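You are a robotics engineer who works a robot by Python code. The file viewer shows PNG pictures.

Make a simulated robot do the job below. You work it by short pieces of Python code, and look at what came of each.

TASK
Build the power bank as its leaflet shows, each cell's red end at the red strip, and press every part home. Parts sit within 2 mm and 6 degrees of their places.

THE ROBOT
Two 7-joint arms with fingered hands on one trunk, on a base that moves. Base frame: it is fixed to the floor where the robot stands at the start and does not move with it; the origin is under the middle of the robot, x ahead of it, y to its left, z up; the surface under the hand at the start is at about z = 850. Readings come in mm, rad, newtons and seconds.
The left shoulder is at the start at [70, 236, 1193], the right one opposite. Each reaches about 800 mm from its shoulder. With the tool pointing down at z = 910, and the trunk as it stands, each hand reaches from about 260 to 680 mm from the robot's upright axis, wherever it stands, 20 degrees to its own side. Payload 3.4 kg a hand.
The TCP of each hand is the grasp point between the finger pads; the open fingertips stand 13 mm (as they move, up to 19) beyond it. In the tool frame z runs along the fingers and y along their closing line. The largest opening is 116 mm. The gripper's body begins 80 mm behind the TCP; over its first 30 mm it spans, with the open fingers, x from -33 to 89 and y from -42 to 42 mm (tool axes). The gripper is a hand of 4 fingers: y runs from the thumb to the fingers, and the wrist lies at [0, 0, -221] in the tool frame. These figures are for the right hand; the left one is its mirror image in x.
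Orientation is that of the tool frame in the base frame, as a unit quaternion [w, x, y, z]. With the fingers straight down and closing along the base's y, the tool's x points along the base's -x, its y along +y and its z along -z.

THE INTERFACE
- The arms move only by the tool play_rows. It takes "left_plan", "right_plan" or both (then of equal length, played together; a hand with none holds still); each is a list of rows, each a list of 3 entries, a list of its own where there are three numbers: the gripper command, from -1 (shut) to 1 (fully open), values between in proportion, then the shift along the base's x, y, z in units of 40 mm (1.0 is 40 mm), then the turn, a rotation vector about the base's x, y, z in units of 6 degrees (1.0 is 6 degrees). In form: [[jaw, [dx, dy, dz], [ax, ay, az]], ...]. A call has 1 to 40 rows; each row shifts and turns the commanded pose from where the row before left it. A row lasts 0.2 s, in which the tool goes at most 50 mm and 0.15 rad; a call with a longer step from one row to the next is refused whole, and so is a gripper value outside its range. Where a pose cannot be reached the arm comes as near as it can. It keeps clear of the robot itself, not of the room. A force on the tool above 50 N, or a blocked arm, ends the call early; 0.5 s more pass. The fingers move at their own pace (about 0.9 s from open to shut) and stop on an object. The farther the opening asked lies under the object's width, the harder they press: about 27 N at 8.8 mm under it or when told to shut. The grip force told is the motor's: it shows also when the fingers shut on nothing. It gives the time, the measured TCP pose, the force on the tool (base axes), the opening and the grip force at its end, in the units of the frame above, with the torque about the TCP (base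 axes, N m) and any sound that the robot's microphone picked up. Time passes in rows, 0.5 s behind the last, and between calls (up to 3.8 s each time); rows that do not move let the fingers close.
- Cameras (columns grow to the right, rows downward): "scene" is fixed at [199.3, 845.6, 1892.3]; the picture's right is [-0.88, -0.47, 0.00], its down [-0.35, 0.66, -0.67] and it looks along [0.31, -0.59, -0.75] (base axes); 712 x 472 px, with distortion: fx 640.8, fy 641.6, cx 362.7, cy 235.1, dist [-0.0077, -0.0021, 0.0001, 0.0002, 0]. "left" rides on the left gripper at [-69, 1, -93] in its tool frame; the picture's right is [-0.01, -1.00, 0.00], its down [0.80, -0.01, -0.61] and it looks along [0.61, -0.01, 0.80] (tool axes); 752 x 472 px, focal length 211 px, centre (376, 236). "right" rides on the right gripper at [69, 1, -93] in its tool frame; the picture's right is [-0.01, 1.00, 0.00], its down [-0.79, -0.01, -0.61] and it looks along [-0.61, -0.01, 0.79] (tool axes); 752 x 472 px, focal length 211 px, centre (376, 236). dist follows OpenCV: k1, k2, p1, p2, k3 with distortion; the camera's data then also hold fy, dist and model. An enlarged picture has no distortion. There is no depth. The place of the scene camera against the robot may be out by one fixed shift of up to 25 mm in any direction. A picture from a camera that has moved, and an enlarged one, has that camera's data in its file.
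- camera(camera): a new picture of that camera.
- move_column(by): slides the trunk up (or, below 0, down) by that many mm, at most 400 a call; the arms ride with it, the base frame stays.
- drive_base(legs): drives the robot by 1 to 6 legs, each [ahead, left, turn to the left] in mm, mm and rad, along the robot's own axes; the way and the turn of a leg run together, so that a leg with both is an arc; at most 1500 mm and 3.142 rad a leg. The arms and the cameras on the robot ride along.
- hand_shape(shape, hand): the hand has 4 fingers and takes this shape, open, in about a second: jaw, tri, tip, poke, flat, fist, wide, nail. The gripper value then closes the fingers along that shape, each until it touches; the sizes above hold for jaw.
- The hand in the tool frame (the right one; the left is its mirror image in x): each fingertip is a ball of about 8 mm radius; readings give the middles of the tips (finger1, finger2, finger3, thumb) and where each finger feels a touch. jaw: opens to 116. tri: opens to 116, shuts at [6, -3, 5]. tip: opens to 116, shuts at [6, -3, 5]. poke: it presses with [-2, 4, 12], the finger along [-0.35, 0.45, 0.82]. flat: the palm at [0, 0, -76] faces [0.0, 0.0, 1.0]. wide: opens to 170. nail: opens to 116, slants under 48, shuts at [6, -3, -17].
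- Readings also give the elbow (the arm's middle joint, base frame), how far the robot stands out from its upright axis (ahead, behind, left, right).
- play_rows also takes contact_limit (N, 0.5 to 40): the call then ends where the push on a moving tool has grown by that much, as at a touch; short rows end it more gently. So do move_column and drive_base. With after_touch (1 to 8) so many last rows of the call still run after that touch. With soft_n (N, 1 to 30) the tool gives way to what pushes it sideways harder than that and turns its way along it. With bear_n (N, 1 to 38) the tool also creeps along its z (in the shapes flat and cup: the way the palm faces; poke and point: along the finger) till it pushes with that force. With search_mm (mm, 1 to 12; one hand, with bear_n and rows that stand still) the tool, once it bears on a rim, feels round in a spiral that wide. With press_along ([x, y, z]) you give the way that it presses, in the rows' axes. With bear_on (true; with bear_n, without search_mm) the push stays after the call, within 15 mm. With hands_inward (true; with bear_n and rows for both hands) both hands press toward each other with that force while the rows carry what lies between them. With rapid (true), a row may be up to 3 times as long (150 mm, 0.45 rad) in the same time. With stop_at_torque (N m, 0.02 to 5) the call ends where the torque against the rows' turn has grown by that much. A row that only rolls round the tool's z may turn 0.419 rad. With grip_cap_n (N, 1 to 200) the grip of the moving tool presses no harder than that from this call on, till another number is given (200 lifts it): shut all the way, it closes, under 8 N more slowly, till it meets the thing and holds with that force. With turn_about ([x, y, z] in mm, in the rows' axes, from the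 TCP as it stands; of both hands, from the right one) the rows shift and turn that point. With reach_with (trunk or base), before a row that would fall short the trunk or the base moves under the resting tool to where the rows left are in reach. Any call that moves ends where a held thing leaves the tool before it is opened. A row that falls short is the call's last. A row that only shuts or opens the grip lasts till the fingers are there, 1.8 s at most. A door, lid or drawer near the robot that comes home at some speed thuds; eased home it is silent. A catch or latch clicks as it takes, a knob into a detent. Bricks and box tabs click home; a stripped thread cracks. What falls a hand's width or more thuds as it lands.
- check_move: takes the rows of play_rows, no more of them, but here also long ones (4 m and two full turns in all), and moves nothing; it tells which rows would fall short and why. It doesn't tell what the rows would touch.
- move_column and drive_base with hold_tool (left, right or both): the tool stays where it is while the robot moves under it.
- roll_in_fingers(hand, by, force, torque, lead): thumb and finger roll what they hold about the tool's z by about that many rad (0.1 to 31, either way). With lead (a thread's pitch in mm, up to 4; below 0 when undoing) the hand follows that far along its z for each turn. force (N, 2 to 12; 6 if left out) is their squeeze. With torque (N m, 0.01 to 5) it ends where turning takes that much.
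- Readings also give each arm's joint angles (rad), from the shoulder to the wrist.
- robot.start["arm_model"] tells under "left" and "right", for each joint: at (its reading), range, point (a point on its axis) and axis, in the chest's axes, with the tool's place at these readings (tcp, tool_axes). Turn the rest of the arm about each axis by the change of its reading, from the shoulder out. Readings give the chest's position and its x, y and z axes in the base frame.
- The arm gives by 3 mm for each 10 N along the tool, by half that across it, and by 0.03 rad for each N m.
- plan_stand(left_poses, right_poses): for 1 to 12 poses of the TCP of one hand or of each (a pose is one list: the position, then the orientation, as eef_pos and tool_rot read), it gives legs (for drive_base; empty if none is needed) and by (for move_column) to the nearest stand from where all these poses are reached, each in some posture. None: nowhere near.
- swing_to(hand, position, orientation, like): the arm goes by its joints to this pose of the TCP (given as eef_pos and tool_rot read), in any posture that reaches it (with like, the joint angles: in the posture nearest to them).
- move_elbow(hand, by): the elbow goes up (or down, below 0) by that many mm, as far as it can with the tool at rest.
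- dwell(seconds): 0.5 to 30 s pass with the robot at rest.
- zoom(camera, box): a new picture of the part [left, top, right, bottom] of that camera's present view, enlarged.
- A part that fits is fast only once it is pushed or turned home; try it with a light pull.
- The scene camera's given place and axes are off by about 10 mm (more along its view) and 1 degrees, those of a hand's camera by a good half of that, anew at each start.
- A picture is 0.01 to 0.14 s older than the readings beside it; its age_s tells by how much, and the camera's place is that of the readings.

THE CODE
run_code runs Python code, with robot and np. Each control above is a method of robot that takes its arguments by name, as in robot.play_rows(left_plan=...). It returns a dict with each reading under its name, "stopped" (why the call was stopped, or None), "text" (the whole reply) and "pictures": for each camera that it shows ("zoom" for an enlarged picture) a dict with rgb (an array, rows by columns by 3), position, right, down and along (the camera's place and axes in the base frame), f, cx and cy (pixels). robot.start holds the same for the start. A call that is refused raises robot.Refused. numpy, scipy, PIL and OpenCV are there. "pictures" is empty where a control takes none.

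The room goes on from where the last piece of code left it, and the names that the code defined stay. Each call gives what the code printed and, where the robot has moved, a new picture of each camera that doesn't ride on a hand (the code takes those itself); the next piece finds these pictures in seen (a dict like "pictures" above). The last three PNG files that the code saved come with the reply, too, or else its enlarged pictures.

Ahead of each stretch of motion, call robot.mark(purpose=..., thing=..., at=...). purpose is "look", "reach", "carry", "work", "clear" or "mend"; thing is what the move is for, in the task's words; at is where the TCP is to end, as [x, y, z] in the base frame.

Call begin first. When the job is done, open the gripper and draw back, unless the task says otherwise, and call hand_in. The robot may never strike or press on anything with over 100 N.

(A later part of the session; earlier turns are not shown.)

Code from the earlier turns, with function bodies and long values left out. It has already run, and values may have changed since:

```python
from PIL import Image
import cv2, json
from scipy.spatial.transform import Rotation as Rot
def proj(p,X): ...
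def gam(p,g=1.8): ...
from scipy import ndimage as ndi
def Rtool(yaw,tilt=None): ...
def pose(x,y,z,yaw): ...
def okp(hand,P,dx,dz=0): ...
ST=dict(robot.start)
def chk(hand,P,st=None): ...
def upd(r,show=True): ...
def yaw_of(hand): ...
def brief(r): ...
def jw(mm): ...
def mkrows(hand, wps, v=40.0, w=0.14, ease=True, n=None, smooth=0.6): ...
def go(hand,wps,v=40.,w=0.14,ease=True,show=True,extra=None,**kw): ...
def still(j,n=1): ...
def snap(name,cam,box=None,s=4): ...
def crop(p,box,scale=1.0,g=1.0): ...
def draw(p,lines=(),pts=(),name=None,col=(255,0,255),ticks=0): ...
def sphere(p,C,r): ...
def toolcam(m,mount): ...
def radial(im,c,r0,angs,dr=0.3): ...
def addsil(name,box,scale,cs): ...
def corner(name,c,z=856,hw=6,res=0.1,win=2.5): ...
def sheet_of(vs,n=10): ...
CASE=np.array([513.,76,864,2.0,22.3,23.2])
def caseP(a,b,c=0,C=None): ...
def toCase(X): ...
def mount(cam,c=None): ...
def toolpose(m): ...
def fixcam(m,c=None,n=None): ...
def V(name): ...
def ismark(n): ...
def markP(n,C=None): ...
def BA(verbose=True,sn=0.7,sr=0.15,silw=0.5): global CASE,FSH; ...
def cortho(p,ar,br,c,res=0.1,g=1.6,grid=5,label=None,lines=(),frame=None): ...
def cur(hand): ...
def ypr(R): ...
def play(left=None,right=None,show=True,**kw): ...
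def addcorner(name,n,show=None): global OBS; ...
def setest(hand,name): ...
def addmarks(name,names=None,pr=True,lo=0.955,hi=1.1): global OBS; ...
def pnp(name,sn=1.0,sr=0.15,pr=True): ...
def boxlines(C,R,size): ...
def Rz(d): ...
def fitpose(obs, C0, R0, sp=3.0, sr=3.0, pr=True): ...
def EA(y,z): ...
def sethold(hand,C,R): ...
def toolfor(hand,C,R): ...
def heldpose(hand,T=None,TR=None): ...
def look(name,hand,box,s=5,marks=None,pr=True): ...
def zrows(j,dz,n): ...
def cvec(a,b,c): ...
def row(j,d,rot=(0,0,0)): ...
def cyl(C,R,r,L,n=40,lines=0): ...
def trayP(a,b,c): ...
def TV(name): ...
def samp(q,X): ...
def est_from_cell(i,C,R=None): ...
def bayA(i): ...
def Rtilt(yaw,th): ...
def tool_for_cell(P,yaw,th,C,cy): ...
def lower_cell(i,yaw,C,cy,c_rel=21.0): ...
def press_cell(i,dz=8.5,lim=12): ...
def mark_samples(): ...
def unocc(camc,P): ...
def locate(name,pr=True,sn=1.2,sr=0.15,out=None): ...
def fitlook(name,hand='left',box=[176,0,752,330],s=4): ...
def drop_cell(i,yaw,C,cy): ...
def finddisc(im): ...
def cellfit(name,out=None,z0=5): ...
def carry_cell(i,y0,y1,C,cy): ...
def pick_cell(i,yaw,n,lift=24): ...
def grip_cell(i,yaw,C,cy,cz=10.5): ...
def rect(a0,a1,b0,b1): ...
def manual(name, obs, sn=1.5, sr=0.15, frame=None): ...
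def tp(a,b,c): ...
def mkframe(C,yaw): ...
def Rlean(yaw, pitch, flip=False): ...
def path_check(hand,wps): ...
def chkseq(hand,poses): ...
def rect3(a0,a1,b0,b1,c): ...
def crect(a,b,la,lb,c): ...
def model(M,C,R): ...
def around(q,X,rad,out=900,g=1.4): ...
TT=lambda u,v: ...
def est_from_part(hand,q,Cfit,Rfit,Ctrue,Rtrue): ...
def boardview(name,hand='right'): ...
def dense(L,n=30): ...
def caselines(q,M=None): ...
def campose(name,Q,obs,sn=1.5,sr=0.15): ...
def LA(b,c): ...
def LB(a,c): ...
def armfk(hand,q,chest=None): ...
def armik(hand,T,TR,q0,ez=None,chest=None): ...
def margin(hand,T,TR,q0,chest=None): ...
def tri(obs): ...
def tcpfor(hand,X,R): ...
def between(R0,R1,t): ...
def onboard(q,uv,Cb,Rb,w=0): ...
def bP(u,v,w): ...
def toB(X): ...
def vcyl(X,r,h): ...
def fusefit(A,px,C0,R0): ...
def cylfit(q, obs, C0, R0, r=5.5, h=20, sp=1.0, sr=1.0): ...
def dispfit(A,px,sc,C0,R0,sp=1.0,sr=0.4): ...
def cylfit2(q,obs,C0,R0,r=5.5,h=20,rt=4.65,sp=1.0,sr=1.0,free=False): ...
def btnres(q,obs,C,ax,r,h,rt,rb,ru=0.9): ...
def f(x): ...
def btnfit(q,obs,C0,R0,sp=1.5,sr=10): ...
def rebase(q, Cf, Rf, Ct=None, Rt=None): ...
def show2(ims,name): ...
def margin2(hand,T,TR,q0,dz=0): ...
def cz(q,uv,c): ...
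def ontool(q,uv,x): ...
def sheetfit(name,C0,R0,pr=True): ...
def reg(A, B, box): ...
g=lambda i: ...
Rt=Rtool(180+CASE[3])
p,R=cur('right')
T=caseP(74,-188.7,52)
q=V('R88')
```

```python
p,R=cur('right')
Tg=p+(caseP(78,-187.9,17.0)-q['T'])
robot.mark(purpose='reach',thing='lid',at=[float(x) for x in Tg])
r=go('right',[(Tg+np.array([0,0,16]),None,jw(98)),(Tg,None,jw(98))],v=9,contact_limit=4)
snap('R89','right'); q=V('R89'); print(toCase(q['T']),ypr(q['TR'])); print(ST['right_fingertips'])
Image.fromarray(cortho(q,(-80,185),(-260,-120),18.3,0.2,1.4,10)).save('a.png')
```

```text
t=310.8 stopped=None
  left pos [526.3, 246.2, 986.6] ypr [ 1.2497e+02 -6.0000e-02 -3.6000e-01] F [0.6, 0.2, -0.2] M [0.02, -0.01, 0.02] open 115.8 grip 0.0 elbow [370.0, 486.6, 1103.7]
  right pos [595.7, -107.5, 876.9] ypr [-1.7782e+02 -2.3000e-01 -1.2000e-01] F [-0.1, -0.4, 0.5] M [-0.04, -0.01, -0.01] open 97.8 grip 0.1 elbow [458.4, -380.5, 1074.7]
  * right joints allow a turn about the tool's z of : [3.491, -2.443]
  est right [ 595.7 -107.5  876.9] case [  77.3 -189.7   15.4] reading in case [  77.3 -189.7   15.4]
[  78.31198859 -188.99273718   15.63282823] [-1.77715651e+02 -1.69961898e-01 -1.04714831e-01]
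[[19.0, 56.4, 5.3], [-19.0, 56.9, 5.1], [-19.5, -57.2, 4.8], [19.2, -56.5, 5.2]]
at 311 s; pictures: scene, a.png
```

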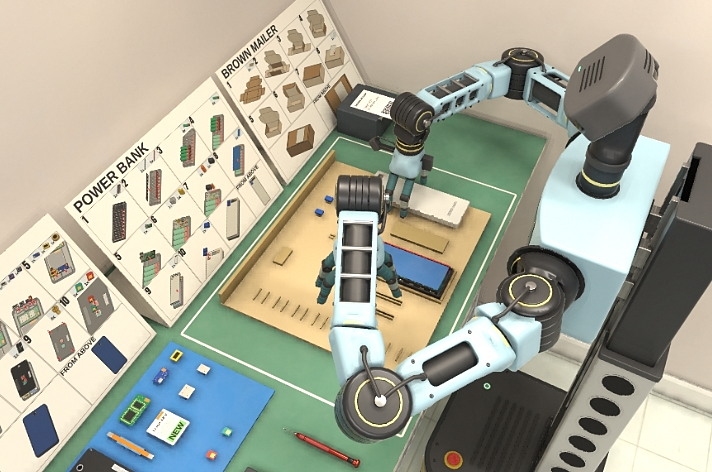

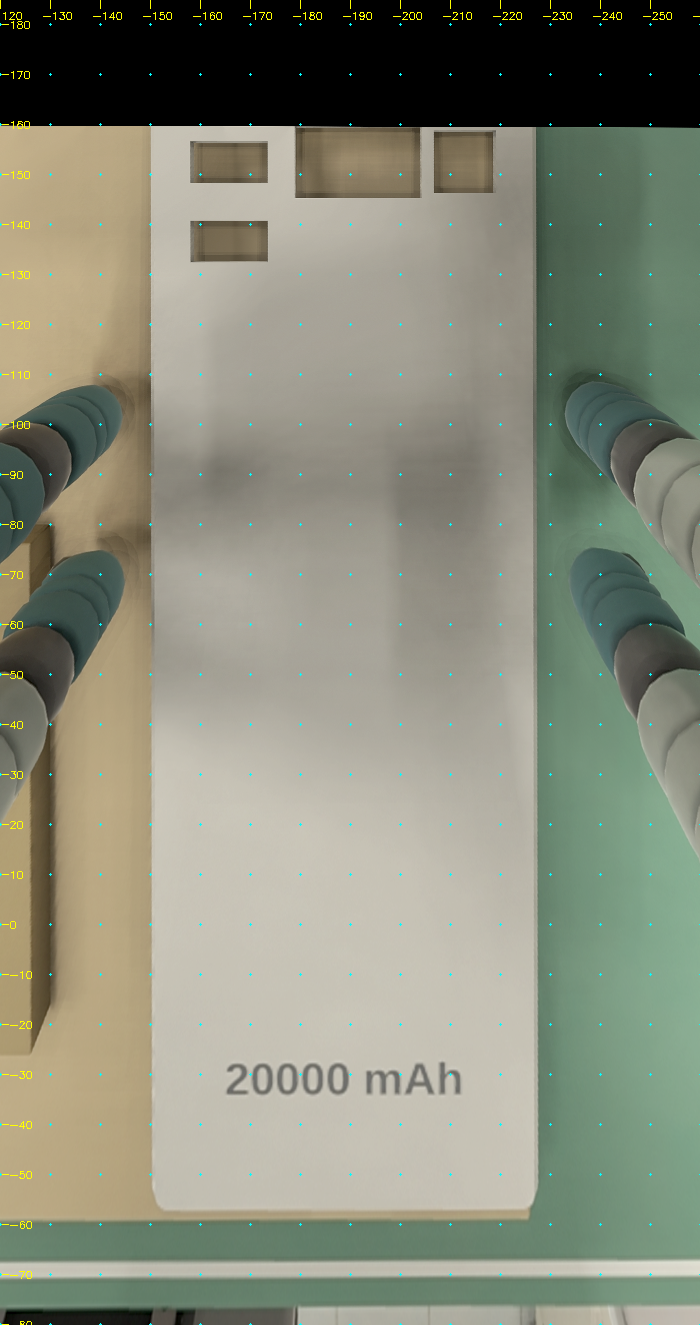

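```python
p,R=cur('right')
robot.mark(purpose='reach',thing='lid',at=[float(x) for x in p])
r=play(right=[row(jw(88),[0,0,0.6]),row(jw(80),[0,0,0]),row(jw(72),[0,0,0]),row(-1,[0,0,0])],grip_cap_n=12)
print(ST['right_fingertips'])
robot.mark(purpose='carry',thing='lid',at=[float(x) for x in p+np.array([0,0,14])])
r=play(right=[row(-1,[0,0,2.5]),row(-1,[0,0,5]),row(-1,[0,0,6.5])])
snap('R90','right'); q=V('R90'); print(toCase(q['T']),ypr(q['TR'])); print(ST['right_fingertips'])
Image.fromarray(cortho(q,(-80,185),(-260,-120),toCase(q['T'])[2]+1.5,0.2,1.4,10)).save('a.png')
```

```text
t=312.8 stopped=None
  left pos [526.3, 246.2, 986.6] ypr [ 1.2497e+02 -6.0000e-02 -3.6000e-01] F [-0.5, 1.4, 0.0] M [0.0, 0.01, 0.01] open 115.8 grip 0.1 elbow [370.0, 486.6, 1103.7]
  right pos [596.0, -107.2, 877.4] ypr [-1.7782e+02 -2.3000e-01 -1.2000e-01] F [1.0, -0.8, 0.5] M [-0.01, 0.01, 0.0] open 75.1 grip 12.1 elbow [458.4, -380.5, 1074.7]
  * left_mean force : [0.03, 0.03, 0.14]
  * right_mean force : [-0.29, 0.09, -0.13]
  * right_touch : [[19.9, 38.1, 4.2], [-19.7, 38.0, 4.2], [-18.9, -39.1, 5.4], [18.2, -41.5, 5.0]]
  * right joints allow a turn about the tool's z of : [3.491, -2.443]
  est right [ 595.7 -107.5  877.5] case [  77.3 -189.7   16. ] reading in case [  77.6 -189.4   15.9]
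[[19.5, 42.8, 5.7], [-19.0, 43.0, 6.0], [-19.1, -45.9, 4.4], [19.2, -46.3, 5.1]]
t=313.9 stopped=None
  left pos [526.3, 246.2, 986.6] ypr [ 1.2497e+02 -6.0000e-02 -3.6000e-01] F [0.0, 0.2, -0.3] M [-0.04, -0.01, 0.01] open 115.8 grip 0.1 elbow [370.0, 486.6, 1103.7]
  right pos [595.5, -106.3, 894.1] ypr [-1.7782e+02 -1.1000e-01 -1.2000e-01] F [0.8, -0.1, -0.6] M [0.04, 0.02, 0.01] open 75.1 grip 12.0 elbow [460.3, -377.6, 1079.1]
  * right_touch : [[18.4, 37.8, 5.6], [-18.7, 38.2, 4.9], [-19.2, -40.3, 5.4], [19.0, -41.3, 4.6]]
  * right joints allow a turn about the tool's z of : [3.491, -2.443]
  est right [ 595.7 -107.5  891.5] case [  77.3 -189.7   30. ] reading in case [  77.1 -188.5   32.6]
[  78.11457652 -187.33220557   31.59862285] [-1.77720738e+02 -1.42141816e-01 -7.07616245e-02]
[[19.5, 42.8, 5.7], [-19.0, 43.0, 6.0], [-19.1, -45.9, 4.4], [19.2, -46.3, 5.1]]
at 314 s; pictures: scene, a.png
```

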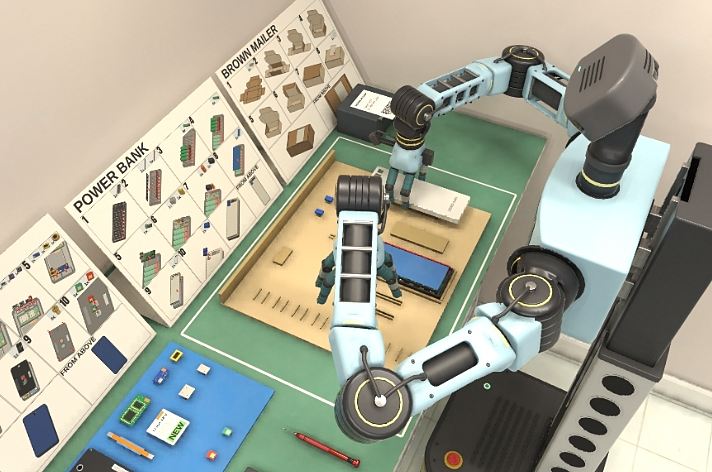

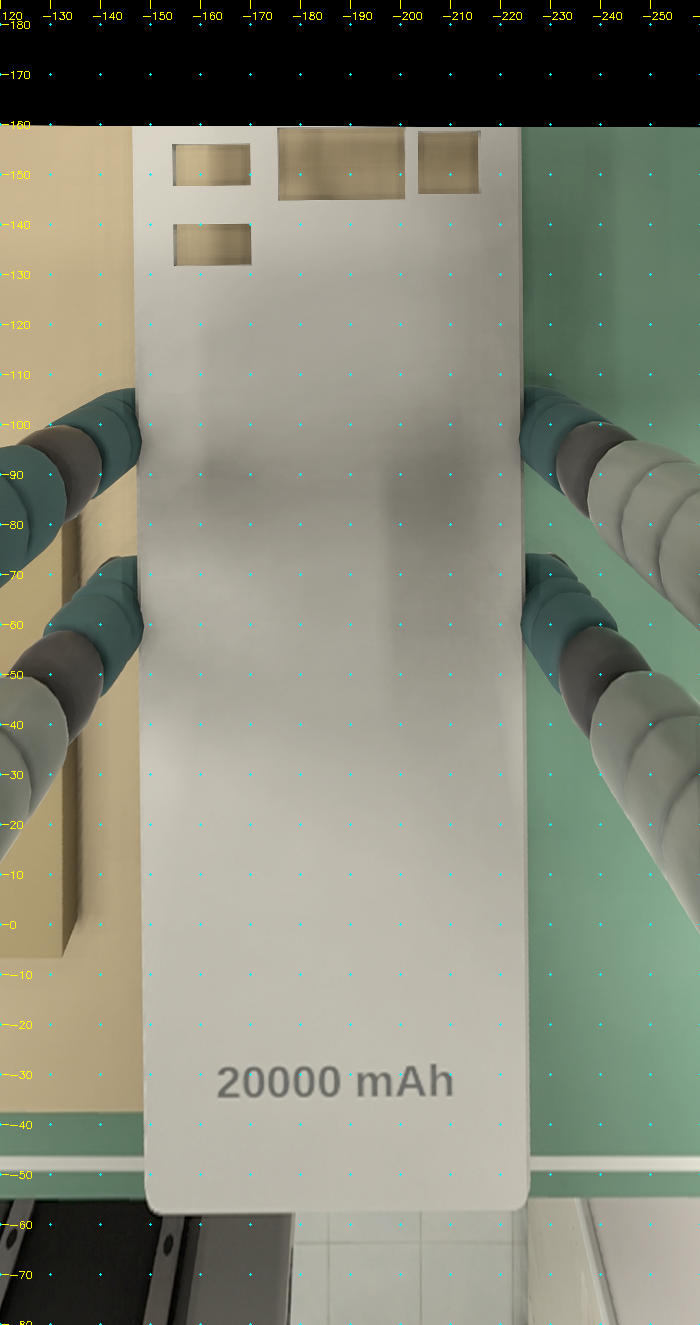

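```python
LH=[(96.94,105.26,15.22,30.78),(112.94,121.26,15.22,30.78),(109.85,124.4,-15.65,9.8),(110.8,123.4,-30.7,-18.15)]
def lidlines(C,R,full=True):
    out=[]
    for x0,x1,y0,y1 in LH+[(-96.5,131.2,-39.2,39.2)]:
        out.append(C+R.apply(dense([(x0,y0,0),(x1,y0,0),(x1,y1,0),(x0,y1,0),(x0,y0,0)])))
    return out
def lidfit(name,C0,R0,pr=True,rng=2.0,sides=True):
    q=V(name); im=ndi.gaussian_filter(q['rgb'].astype(float),(1,1,0)); obs=[]
    cam=R0.inv().apply(q['position']-C0)
    def edge(P0,P1,nrm,ts):   # nrm points away from the lid's top face
        for t in ts:
            M=np.array(P0)*(1-t)+np.array(P1)*t; s=np.linspace(-rng,rng,121)
            uv=proj(q,C0+R0.apply(M+np.outer(s,nrm)))
            if uv.min()<2 or uv[:,0].max()>im.shape[1]-3 or uv[:,1].max()>im.shape[0]-3: continue
            v=np.stack([ndi.map_coordinates(im[...,c],[uv[:,1]-0.5,uv[:,0]-0.5],order=1) for c in range(3)],1)
            g=np.linalg.norm(np.gradient(v,axis=0),axis=1); g=ndi.gaussian_filter1d(g,1.5)
            pk=[k for k in range(2,119) if g[k]>=g[k-1] and g[k]>=g[k+1] and g[k]>0.35*g.max()]
            if not pk or g.max()<0.5: continue
            obs.append((q,(P0,P1),uv[pk[0]]))
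    ts=[.2,.4,.6,.8]
    for x0,x1,y0,y1 in LH:
        edge((x0,y0,0),(x1,y0,0),(0,1,0),ts); edge((x0,y1,0),(x1,y1,0),(0,-1,0),ts)
        edge((x0,y0,0),(x0,y1,0),(1,0,0),ts); edge((x1,y0,0),(x1,y1,0),(-1,0,0),ts)
    if sides:
        ts=np.r_[np.linspace(0.05,0.38,6),np.linspace(0.8,0.93,3)]
        edge((-96,39.1,-0.6),(131,39.1,-0.6),(0,1,0),ts); edge((-96,-38.5,0),(131,-38.5,0),(0,-1,0),ts)
    return fitpose(obs,C0,R0,sp=5,sr=3,pr=pr)
R0=Rz(CASE[3]+0.55); C0=caseP(144.0,-162.4,33.1)-R0.apply([109.1,23,0])
Cl,Rl=lidfit('R90',C0,R0); Cl,Rl=lidfit('R90',Cl,Rl)
print('in tool',q['TR'].inv().apply(Cl-q['T']),np.round(np.degrees((Rtool(180).inv()*q['TR']).as_rotvec()),2))
Q=around(q,Cl+Rl.apply([105,0,0]),48,1400); draw(Q,lidlines(Cl,Rl),name='a.png')
Q=around(q,Cl+Rl.apply([-50,0,0]),75,1000); draw(Q,lidlines(Cl,Rl),name='b.png')
```

```text
pos(case) [  35.18 -186.56   32.3 ] ypr(case) [ 0.6  -0.25  0.76] sd [0.03 0.07 0.09 0.28 0.05 0.03]
 res [-0.04 -0.03 -0.03 -0.06 -0.02 -0.01 -0.04 -0.04 -0.01 -0.04 -0.03 -0.06
 -0.    0.04  0.01  0.04 -0.04 -0.04 -0.03 -0.03 -0.01 -0.01 -0.    0.
 -0.03 -0.03 -0.03 -0.03  0.07  0.04  0.06  0.06  0.04  0.01  0.01  0.05
 -0.05 -0.04 -0.01 -0.03 -0.04 -0.04 -0.04 -0.04 -0.18 -0.18 -0.15 -0.18
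  0.19  0.19  0.2   0.2   0.02  0.02  0.02  0.02  0.03 -0.08 -0.04  0.03
  0.04  0.05  0.1   0.11  0.12 -0.07  0.05  0.01 -0.   -0.01  0.04  0.
  0.02  0.01]
pos(case) [  35.17 -186.5    32.31] ypr(case) [ 0.57 -0.29  0.57] sd [0.03 0.08 0.09 0.29 0.06 0.03]
 res [-0.02 -0.02 -0.02 -0.05 -0.03 -0.03 -0.03 -0.03 -0.   -0.04 -0.04 -0.04
 -0.    0.03 -0.    0.03 -0.02 -0.02 -0.02 -0.02 -0.   -0.   -0.   -0.
 -0.   -0.04 -0.04 -0.04  0.06  0.06  0.06  0.06  0.02  0.02 -0.02  0.02
 -0.02 -0.02 -0.02 -0.02 -0.06 -0.03 -0.03 -0.03 -0.21 -0.24 -0.21 -0.21
  0.18  0.18  0.18  0.18  0.01  0.01  0.01  0.04 -0.02  0.04 -0.05  0.01
  0.01  0.    0.08  0.11  0.1   0.03 -0.04 -0.05  0.    0.05 -0.02 -0.02
  0.68 -0.04]
in tool [-42.94157681  -1.09715174  -0.60243993] [ 0.07 -0.14 -2.28]
at 314 s; pictures: a.png, b.png
```

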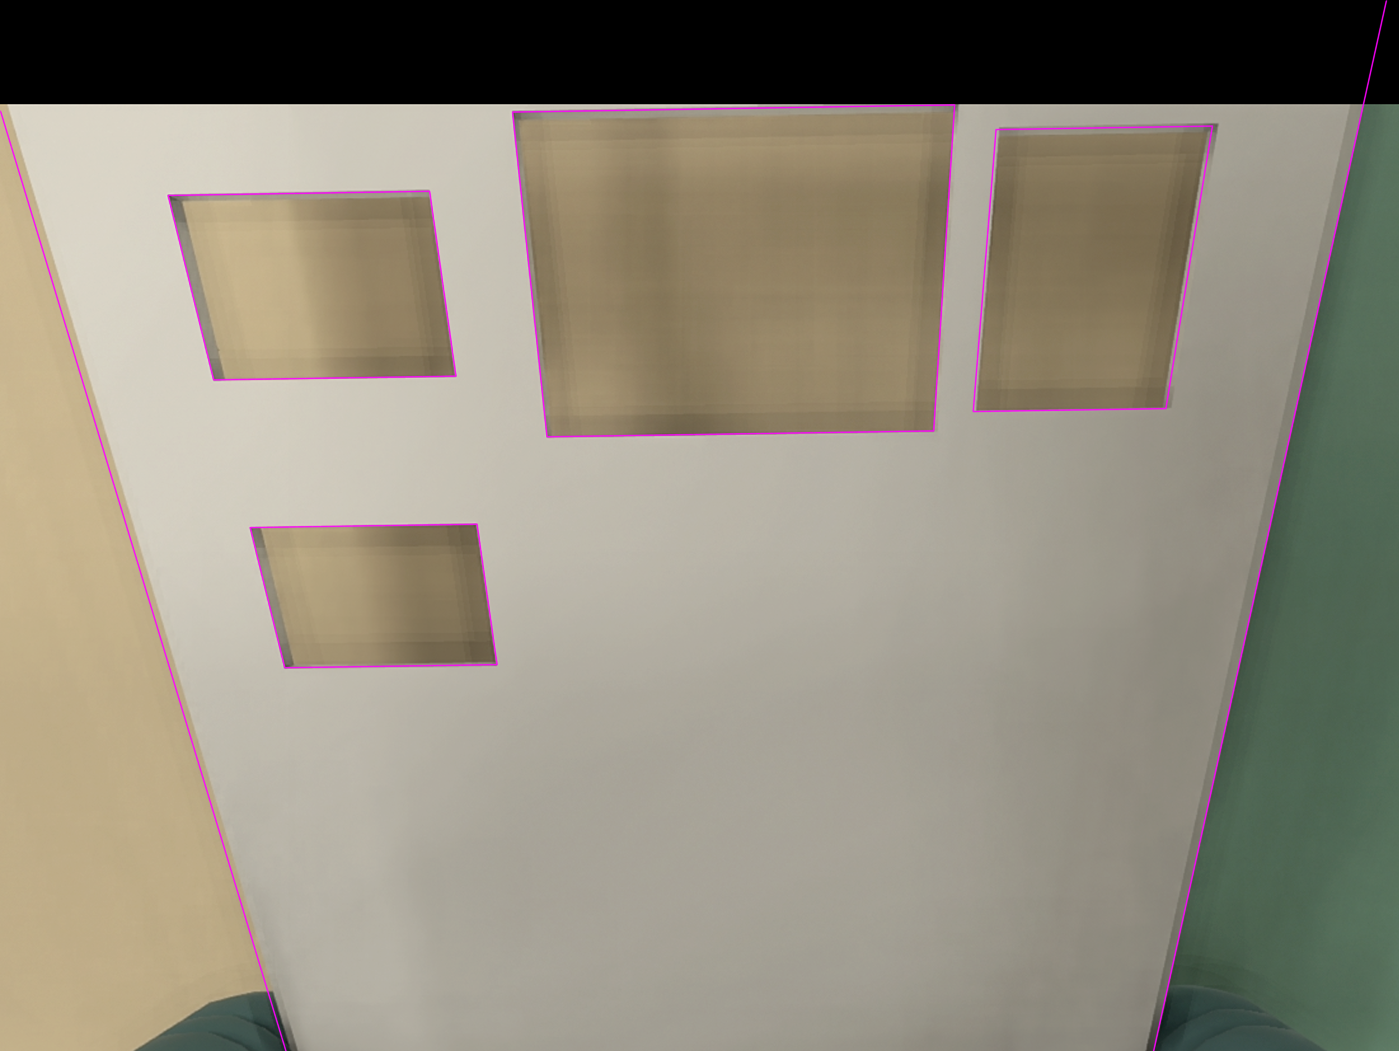

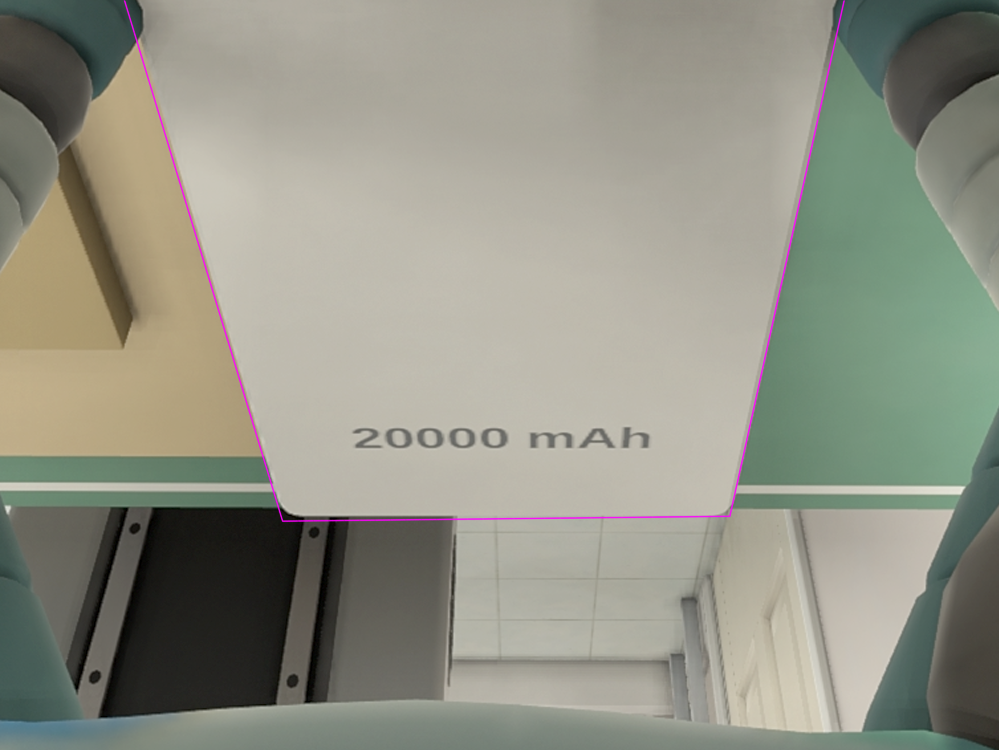

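```python
def lidmove(q,Cl,Rl,Ct,Rt_):
    dR=Rt_*Rl.inv(); Tn=Ct+dR.apply(q['T']-Cl); p,R=cur('right')
    return p+(Tn-q['T']), dR*R
Rl_=Rz(CASE[3])*Rot.from_euler('ZYX',[0.57,-0.25,0.3],degrees=True)
Tn,Rn=lidmove(q,Cl,Rl_,caseP(1.5,1.0,45),Rz(CASE[3]))
p,R=cur('right')
robot.mark(purpose='carry',thing='lid',at=[float(x) for x in Tn])
mid1=p+np.array([0,0,20])+cvec(-3,22,0); mid2=Tn+np.array([0,0,9])+cvec(3,-25,0)
r=go('right',[(mid1,None,-1),(mid2,Rn,-1),(Tn,Rn,-1)],v=22)
snap('R91','right'); snap('L91','left'); q1=V('R91')
dR=q1['TR']*q['TR'].inv(); Cl,Rl=lidfit('R91',q1['T']+dR.apply(Cl-q['T']),dR*Rl); q=q1
Q=around(q,Cl+Rl.apply([108,0,0]),44,1400); draw(Q,lidlines(Cl,Rl),name='a.png',ticks=100)
Q2=around(V('L91'),caseP(60,10,25),80,1400); draw(Q2,lidlines(Cl,Rl),name='b.png',ticks=100)
```

```text
t=316.6 stopped=None
  left pos [526.3, 246.4, 986.5] ypr [ 1.2497e+02 -6.0000e-02 -3.6000e-01] F [0.2, 0.1, 0.1] M [-0.03, -0.01, 0.0] open 115.8 grip 0.1 elbow [372.6, 487.0, 1102.4]
  right pos [555.1, 81.0, 906.1] ypr [-178.28   -0.69    0.33] F [0.5, -0.8, -0.5] M [-0.03, -0.03, 0.0] open 75.1 grip 12.2 elbow [511.9, -218.8, 1090.3]
  * right_touch : [[19.2, 37.9, 4.5], [-19.3, 38.0, 4.6], [-18.6, -39.8, 4.9], [18.6, -41.1, 5.0]]
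  * right joints allow a turn about the tool's z of : [3.142, -2.793]
  est right [555.8  78.3 904. ] case [43.6 -2.6 42.5] reading in case [43.   0.1 44.6]
pos(case) [ 0.11  1.29 45.44] ypr(case) [0.24 0.17 0.02] sd [0.03 0.08 0.11 0.31 0.06 0.03]
 res [-0.08 -0.08 -0.04 -0.07 -0.04 -0.04 -0.03 -0.03 -0.    0.2   0.21  0.01
  0.03  0.04  0.01  0.05 -0.05 -0.05 -0.04 -0.04 -0.01 -0.01 -0.   -0.
 -0.03 -0.02  0.02 -0.01  0.    0.01  0.02  0.03  0.1   0.07  0.08  0.08
 -0.04 -0.04 -0.03 -0.02 -0.08 -0.07 -0.09 -0.05  0.13  0.13  0.1   0.11
  0.05  0.06  0.06  0.07 -0.06 -0.05 -0.05 -0.04  0.14 -0.23  0.37 -0.23
 -0.2   0.43  0.06  0.06  0.12  0.    0.12  0.09  0.09 -0.63  0.11 -0.36
 -0.33 -0.3 ]
at 317 s; pictures: scene, a.png, b.png
```

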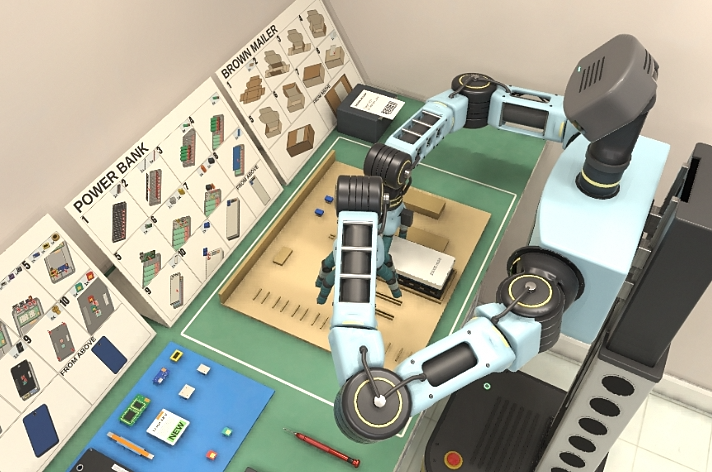

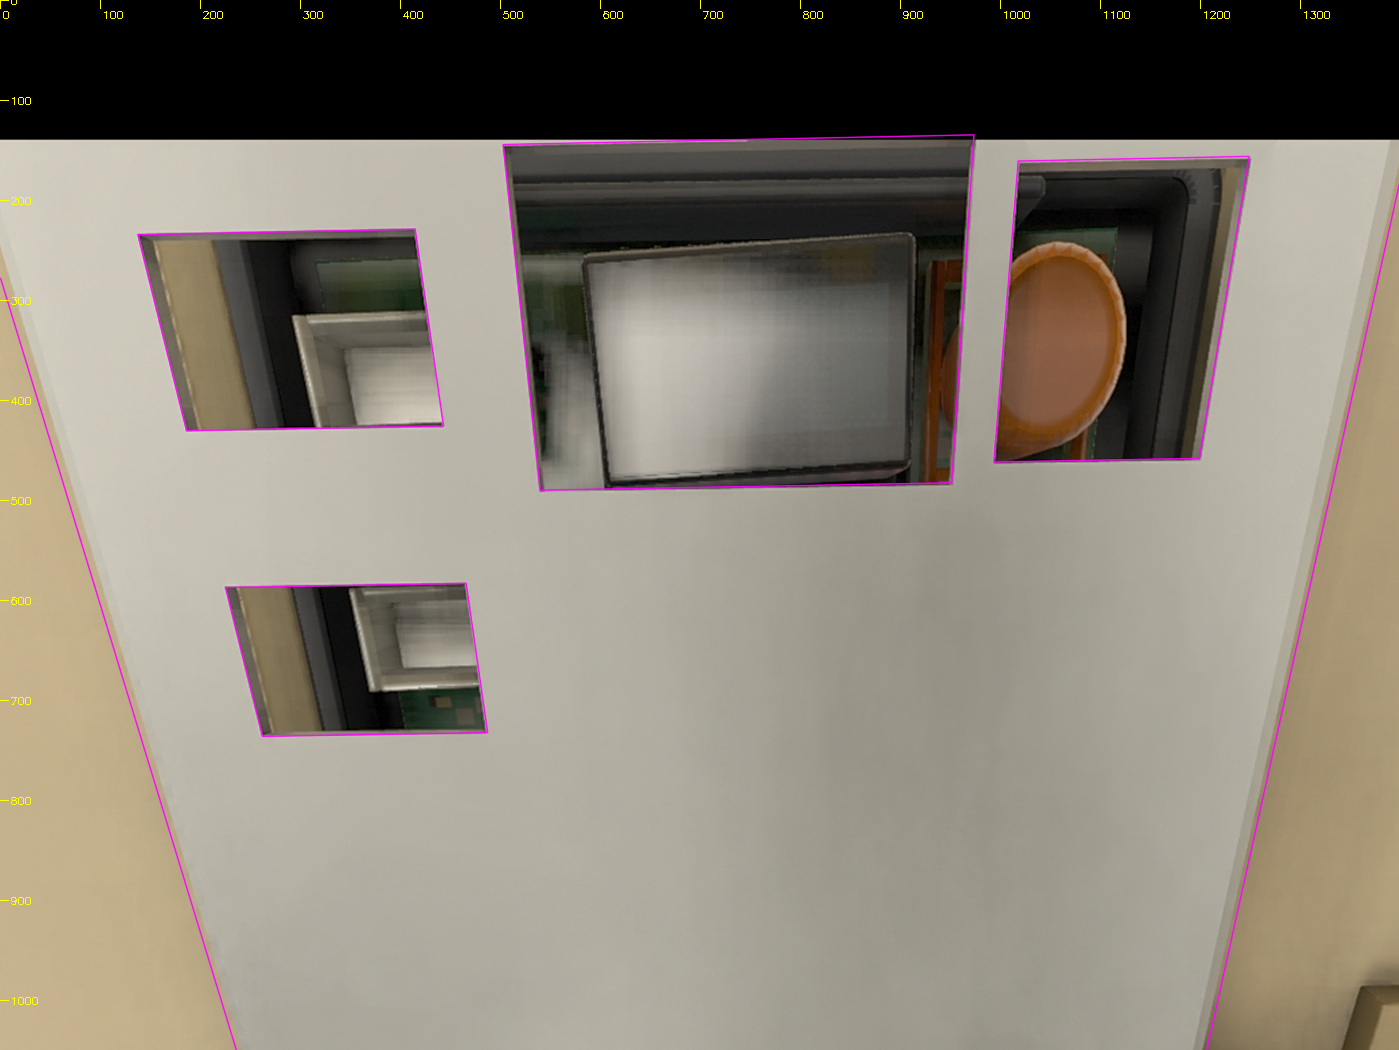

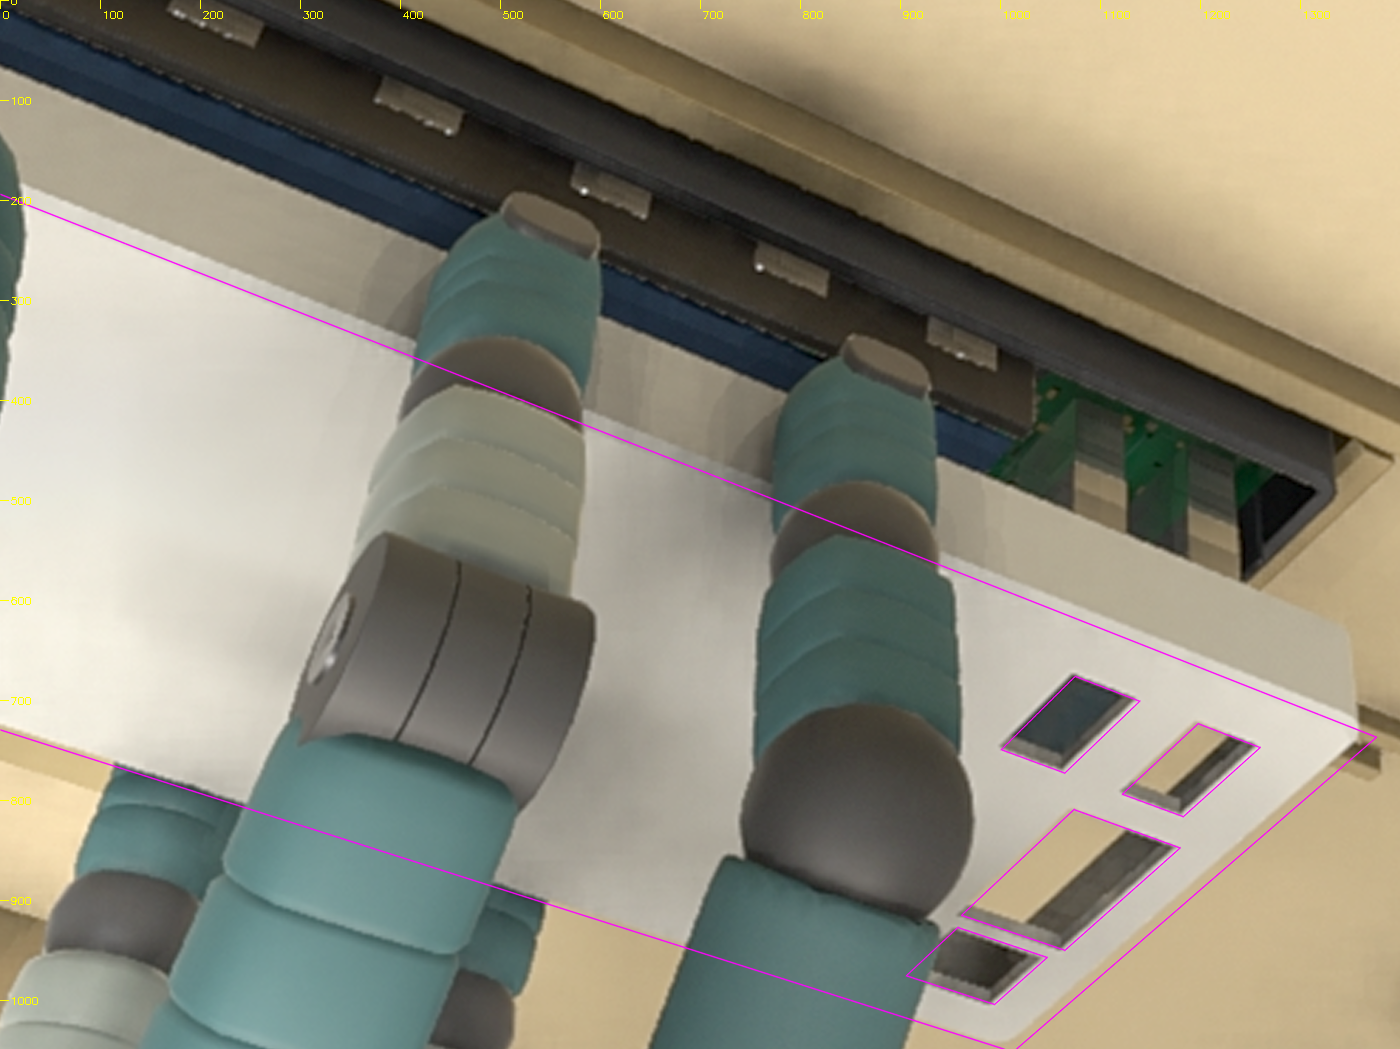

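```python
def lidview(q,Cl,Rl,c,ar=(92,132),br=(-42,42),res=0.05,g=1.5):
    yaw=Rl.as_euler('ZYX',degrees=True)[0]; O=Cl+Rl.apply([109,0,0])
    def fr(A,B,c):
        P=np.stack([A-109,B,0*A],-1).reshape(-1,3); P=Rz(yaw).apply(P)+O; P[:,2]=CASE[2]+c; return P.reshape(A.shape+(3,))
    L=[[(x0,y0),(x1,y0),(x1,y1),(x0,y1),(x0,y0)] for x0,x1,y0,y1 in LH]+[[(-96.5,39.2),(131.2,39.2),(131.2,-39.2),(-96.5,-39.2)]]
    return cortho(q,ar,br,c,res,g,2,lines=L,frame=fr)
Image.fromarray(lidview(q,Cl,Rl,23.0)).save('a.png')
Image.fromarray(lidview(q,Cl,Rl,10.1,g=2.2)).save('b.png')
```

```text
at 317 s; pictures: a.png, b.png
```

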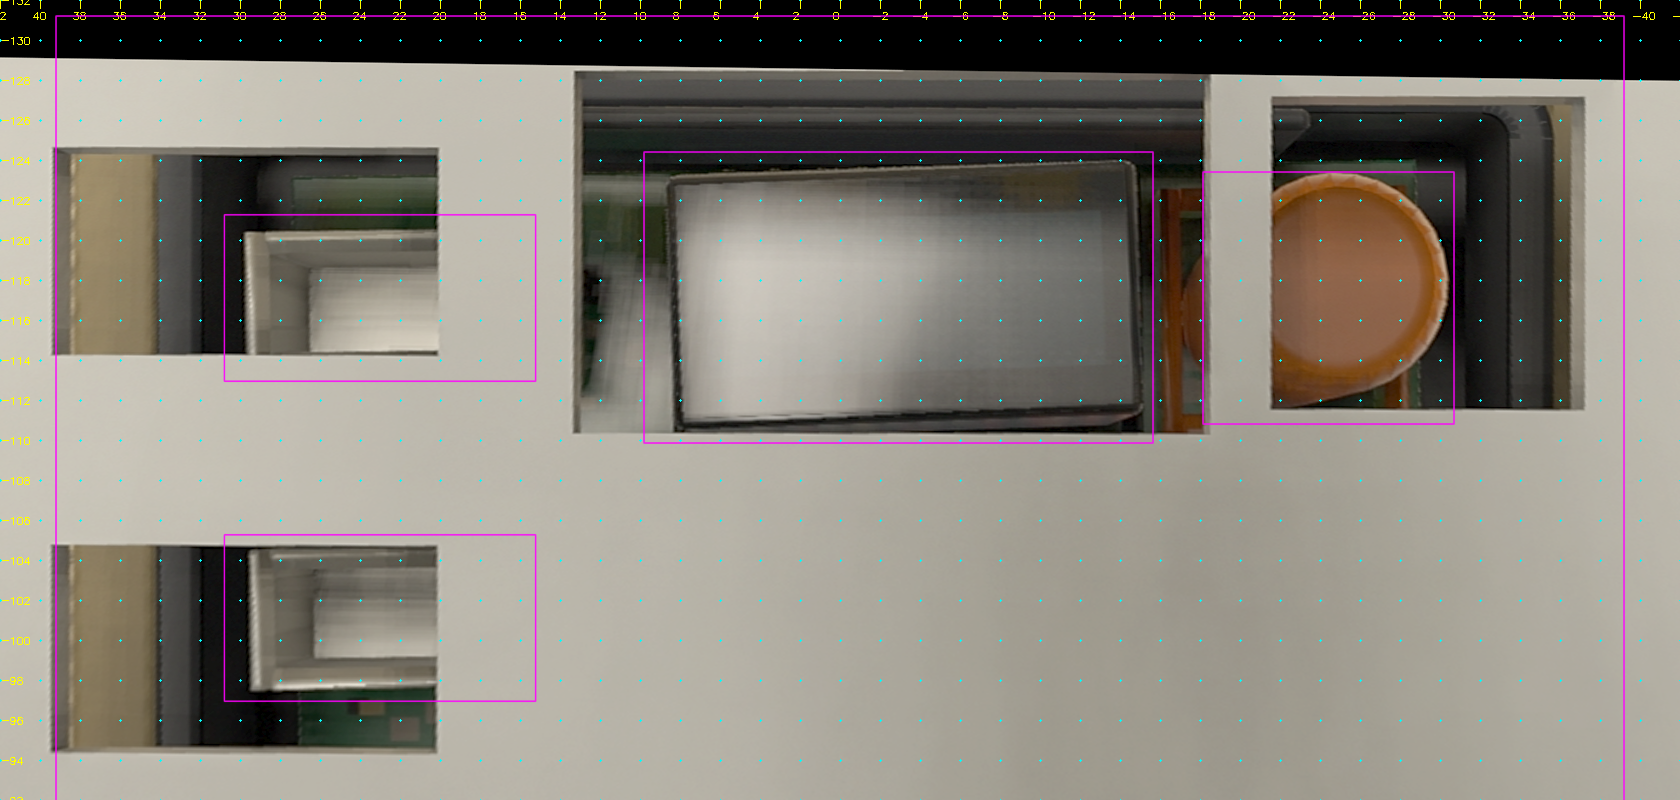

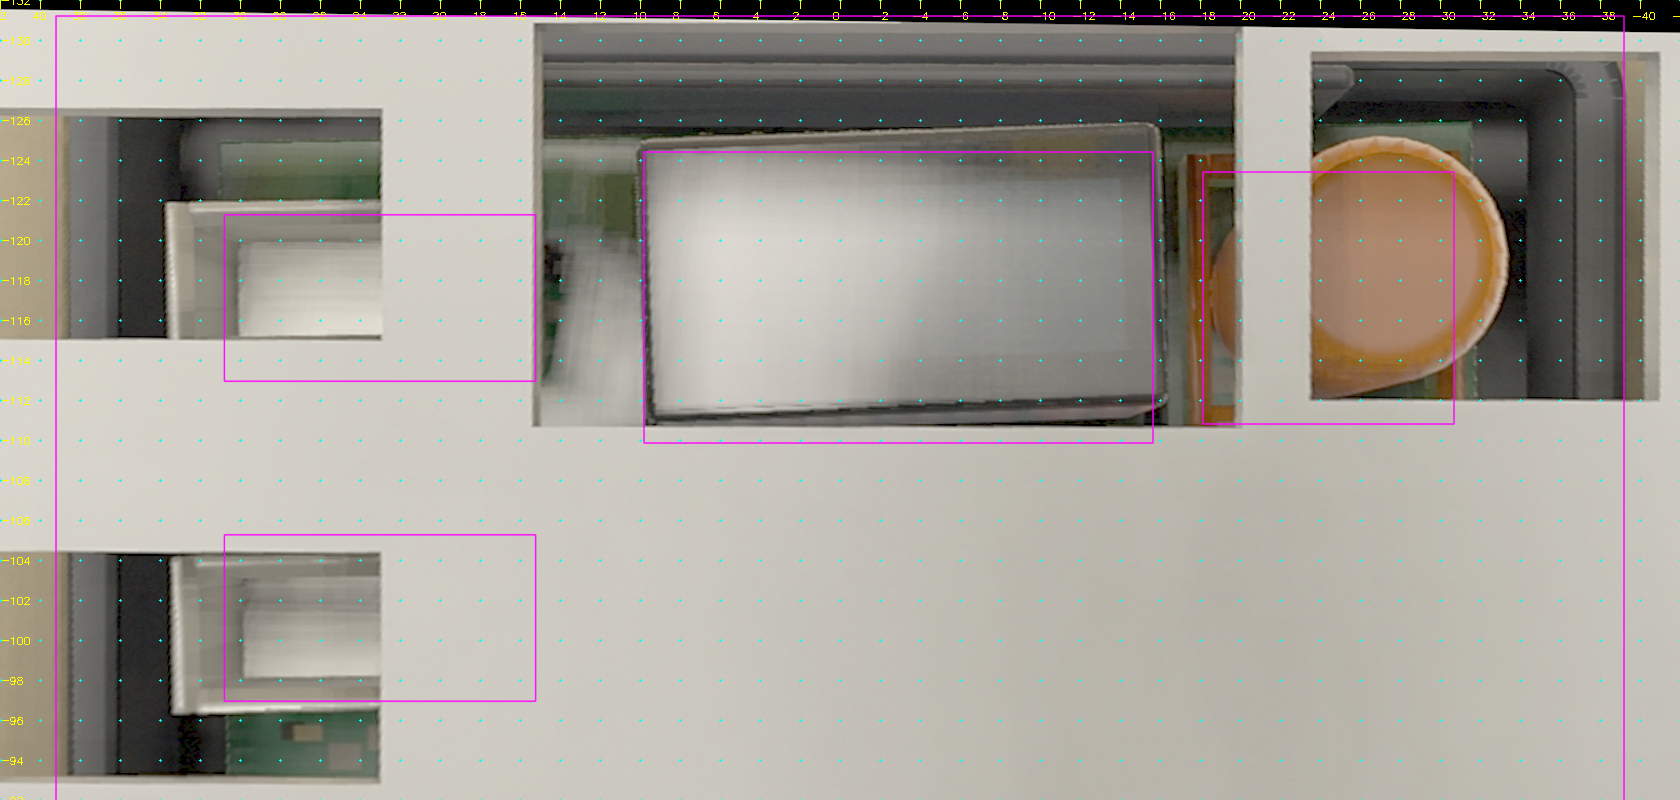

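```python
def lidsides(q,Cl,Rl,xs=(-85,-65,-45,-25,-5,10,85,105,120)):
    im=ndi.gaussian_filter(q['rgb'].astype(float),(1,1,0)); out=[]
    for x in xs:
        rr=[]
        for sg in (1,-1):
            s=np.linspace(36.5,42,221); v=0
            for dx in np.linspace(-3,3,7):
                uv=proj(q,Cl+Rl.apply(np.c_[np.full_like(s,x+dx),sg*s,0*s]))
                P=np.stack([ndi.map_coordinates(im[...,c],[uv[:,1]-0.5,uv[:,0]-0.5],order=1) for c in range(3)],1)
                v=v+(P[:,0]-P[:,2])/(P.sum(1)+1)
            lo,hi=v[:30].mean(),v[-30:].mean(); k=np.argmax((v-lo)/(hi-lo)>0.5); rr.append(sg*s[k])
        c=toCase(Cl+Rl.apply([x,np.mean(rr),0])); out.append((x,*rr,rr[0]-rr[1],c[1],c[2]))
    return np.array(out)
print(np.round(lidsides(q,Cl,Rl),2))
show2([cortho(q,(-110,135),(-80,80),toCase(Cl)[2],0.2,1.4,10),cortho(q,(-110,135),(-130,130),2,0.25,1.4,10)],'a.png')
```

```text
[[-85.    39.17 -38.4   77.57   1.32  45.7 ]
 [-65.    39.02 -37.75  76.78   1.65  45.64]
 [-45.    39.3  -38.8   78.1    1.35  45.57]
 [-25.    39.12 -38.62  77.75   1.43  45.51]
 [ -5.    39.05 -38.72  77.78   1.43  45.45]
 [ 10.    38.95 -38.75  77.7    1.43  45.41]
 [ 85.    38.8  -38.85  77.65   1.63  45.18]
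 [105.    38.72 -38.92  77.65   1.64  45.12]
 [120.    38.7  -38.95  77.65   1.68  45.08]]
at 317 s; pictures: a.png
```

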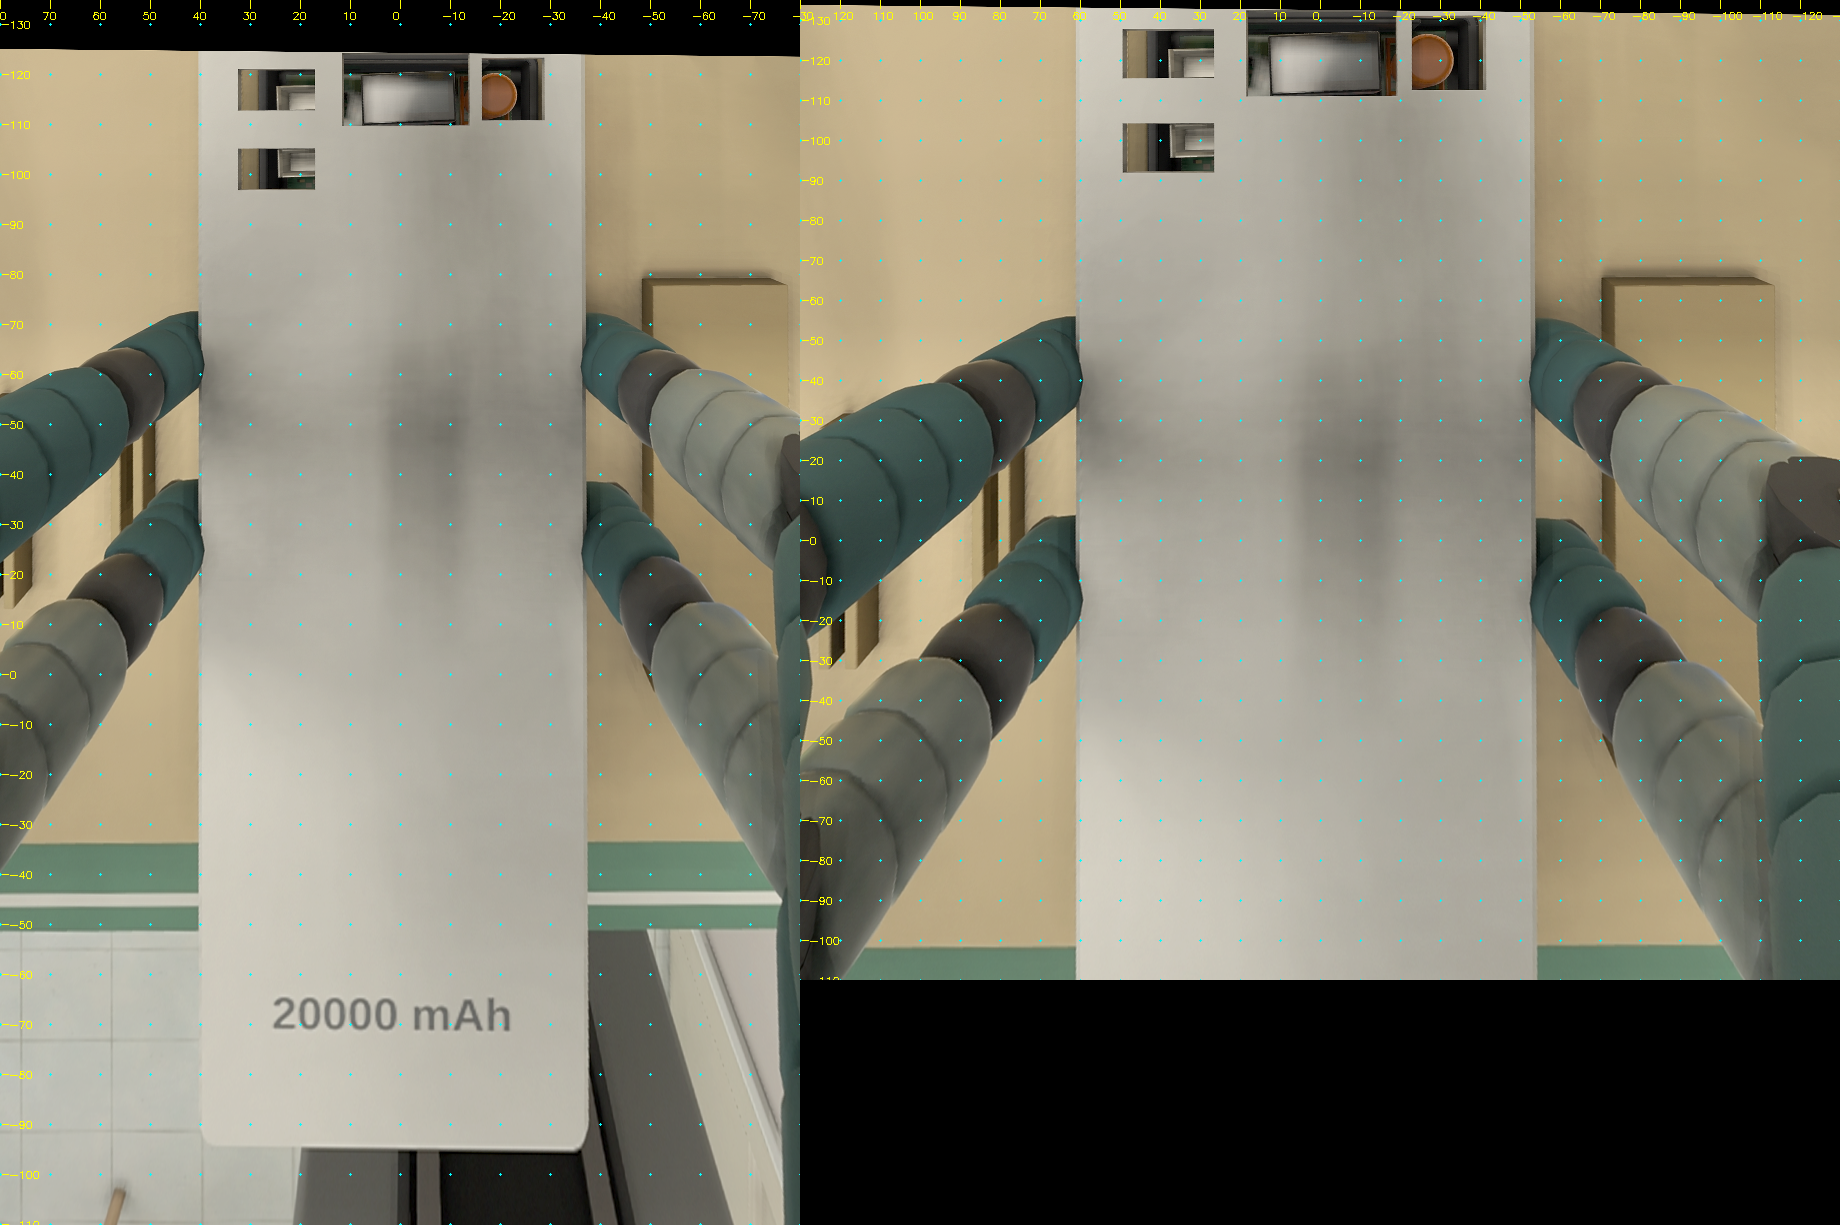

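```python
def lidtrack(name):
    global q,Cl,Rl
    q1=V(name); dR=q1['TR']*q['TR'].inv(); C0=q1['T']+dR.apply(Cl-q['T']); R0=dR*Rl; q=q1
    Cl,Rl=lidfit(name,C0,R0,pr=False,rng=1.2,sides=False)
    # keep yaw and pitch from the long side edges
    for it in range(2):
        S=lidsides(q,Cl,Rl,xs=(-25,-15,-5,5,12,85,95,105,115,122))
        ky=np.polyfit(S[:,0],(S[:,1]+S[:,2])/2,1); kw=np.polyfit(S[:,0],S[:,3],1)
        O=Cl+Rl.apply([110,0,0]); dist=(q['position']-O)[2]
        Rl=Rl*Rot.from_rotvec([0,-kw[0]/77.7*dist,ky[0]]); Cl=O-Rl.apply([110,0,0])
    print('far',np.round(toCase(Cl+Rl.apply([110,0,0])),2),'near',np.round(toCase(Cl+Rl.apply([-88,0,0])),2),'ypr',np.round((Rz(-CASE[3])*Rl).as_euler('ZYX',degrees=True),2),'mid',np.round(np.mean(S[:,1]+S[:,2])/2,2),'w',np.round(S[:,3].mean(),2))
lidtrack('R91')
p,R=cur('right'); d=cvec(0.15,-0.25,-8.5)
robot.mark(purpose='carry',thing='lid',at=[float(x) for x in p+d])
r=play(right=[row(-1,d*f) for f in (0.25,0.33,0.27,0.15)],contact_limit=3)
snap('R92','right'); snap('L92','left'); lidtrack('R92')
show2([lidview(q,Cl,Rl,10.1,g=2.2)],'b.png'); show2([lidview(q,Cl,Rl,23.3)],'a.png')
Q2=around(V('L92'),caseP(60,20,25),80,1400); draw(Q2,lidlines(Cl,Rl),name='c.png',ticks=100)
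```

```text
far [110.06   1.77  45.35] near [-87.94   1.39  46.12] ypr [ 0.11  0.22 -0.39] mid -0.01 w 77.47
t=317.8 stopped=None
  left pos [526.3, 246.7, 986.5] ypr [ 1.2497e+02 -6.0000e-02 -3.6000e-01] F [0.5, 0.0, 0.1] M [0.0, 0.01, 0.03] open 115.8 grip 0.1 elbow [372.6, 487.0, 1102.4]
  right pos [556.1, 79.8, 896.5] ypr [-178.28   -0.58    0.22] F [0.0, 0.1, -1.3] M [-0.01, -0.01, -0.02] open 75.1 grip 12.1 elbow [505.6, -220.4, 1085.2]
  * right_touch : [[19.3, 38.4, 5.6], [-19.4, 37.1, 5.2], [-19.1, -39.6, 5.1], [19.2, -41.1, 4.4]]
  * right joints allow a turn about the tool's z of : [3.142, -2.793]
  est right [555.9  78.1 895.5] case [43.7 -2.9 34. ] reading in case [44.  -1.1 35. ]
far [110.99   1.56  37.46] near [-87.01   1.27  38.17] ypr [ 0.09  0.21 -0.46] mid 0.0 w 77.48
at 318 s; pictures: scene, b.png, a.png, c.png
```

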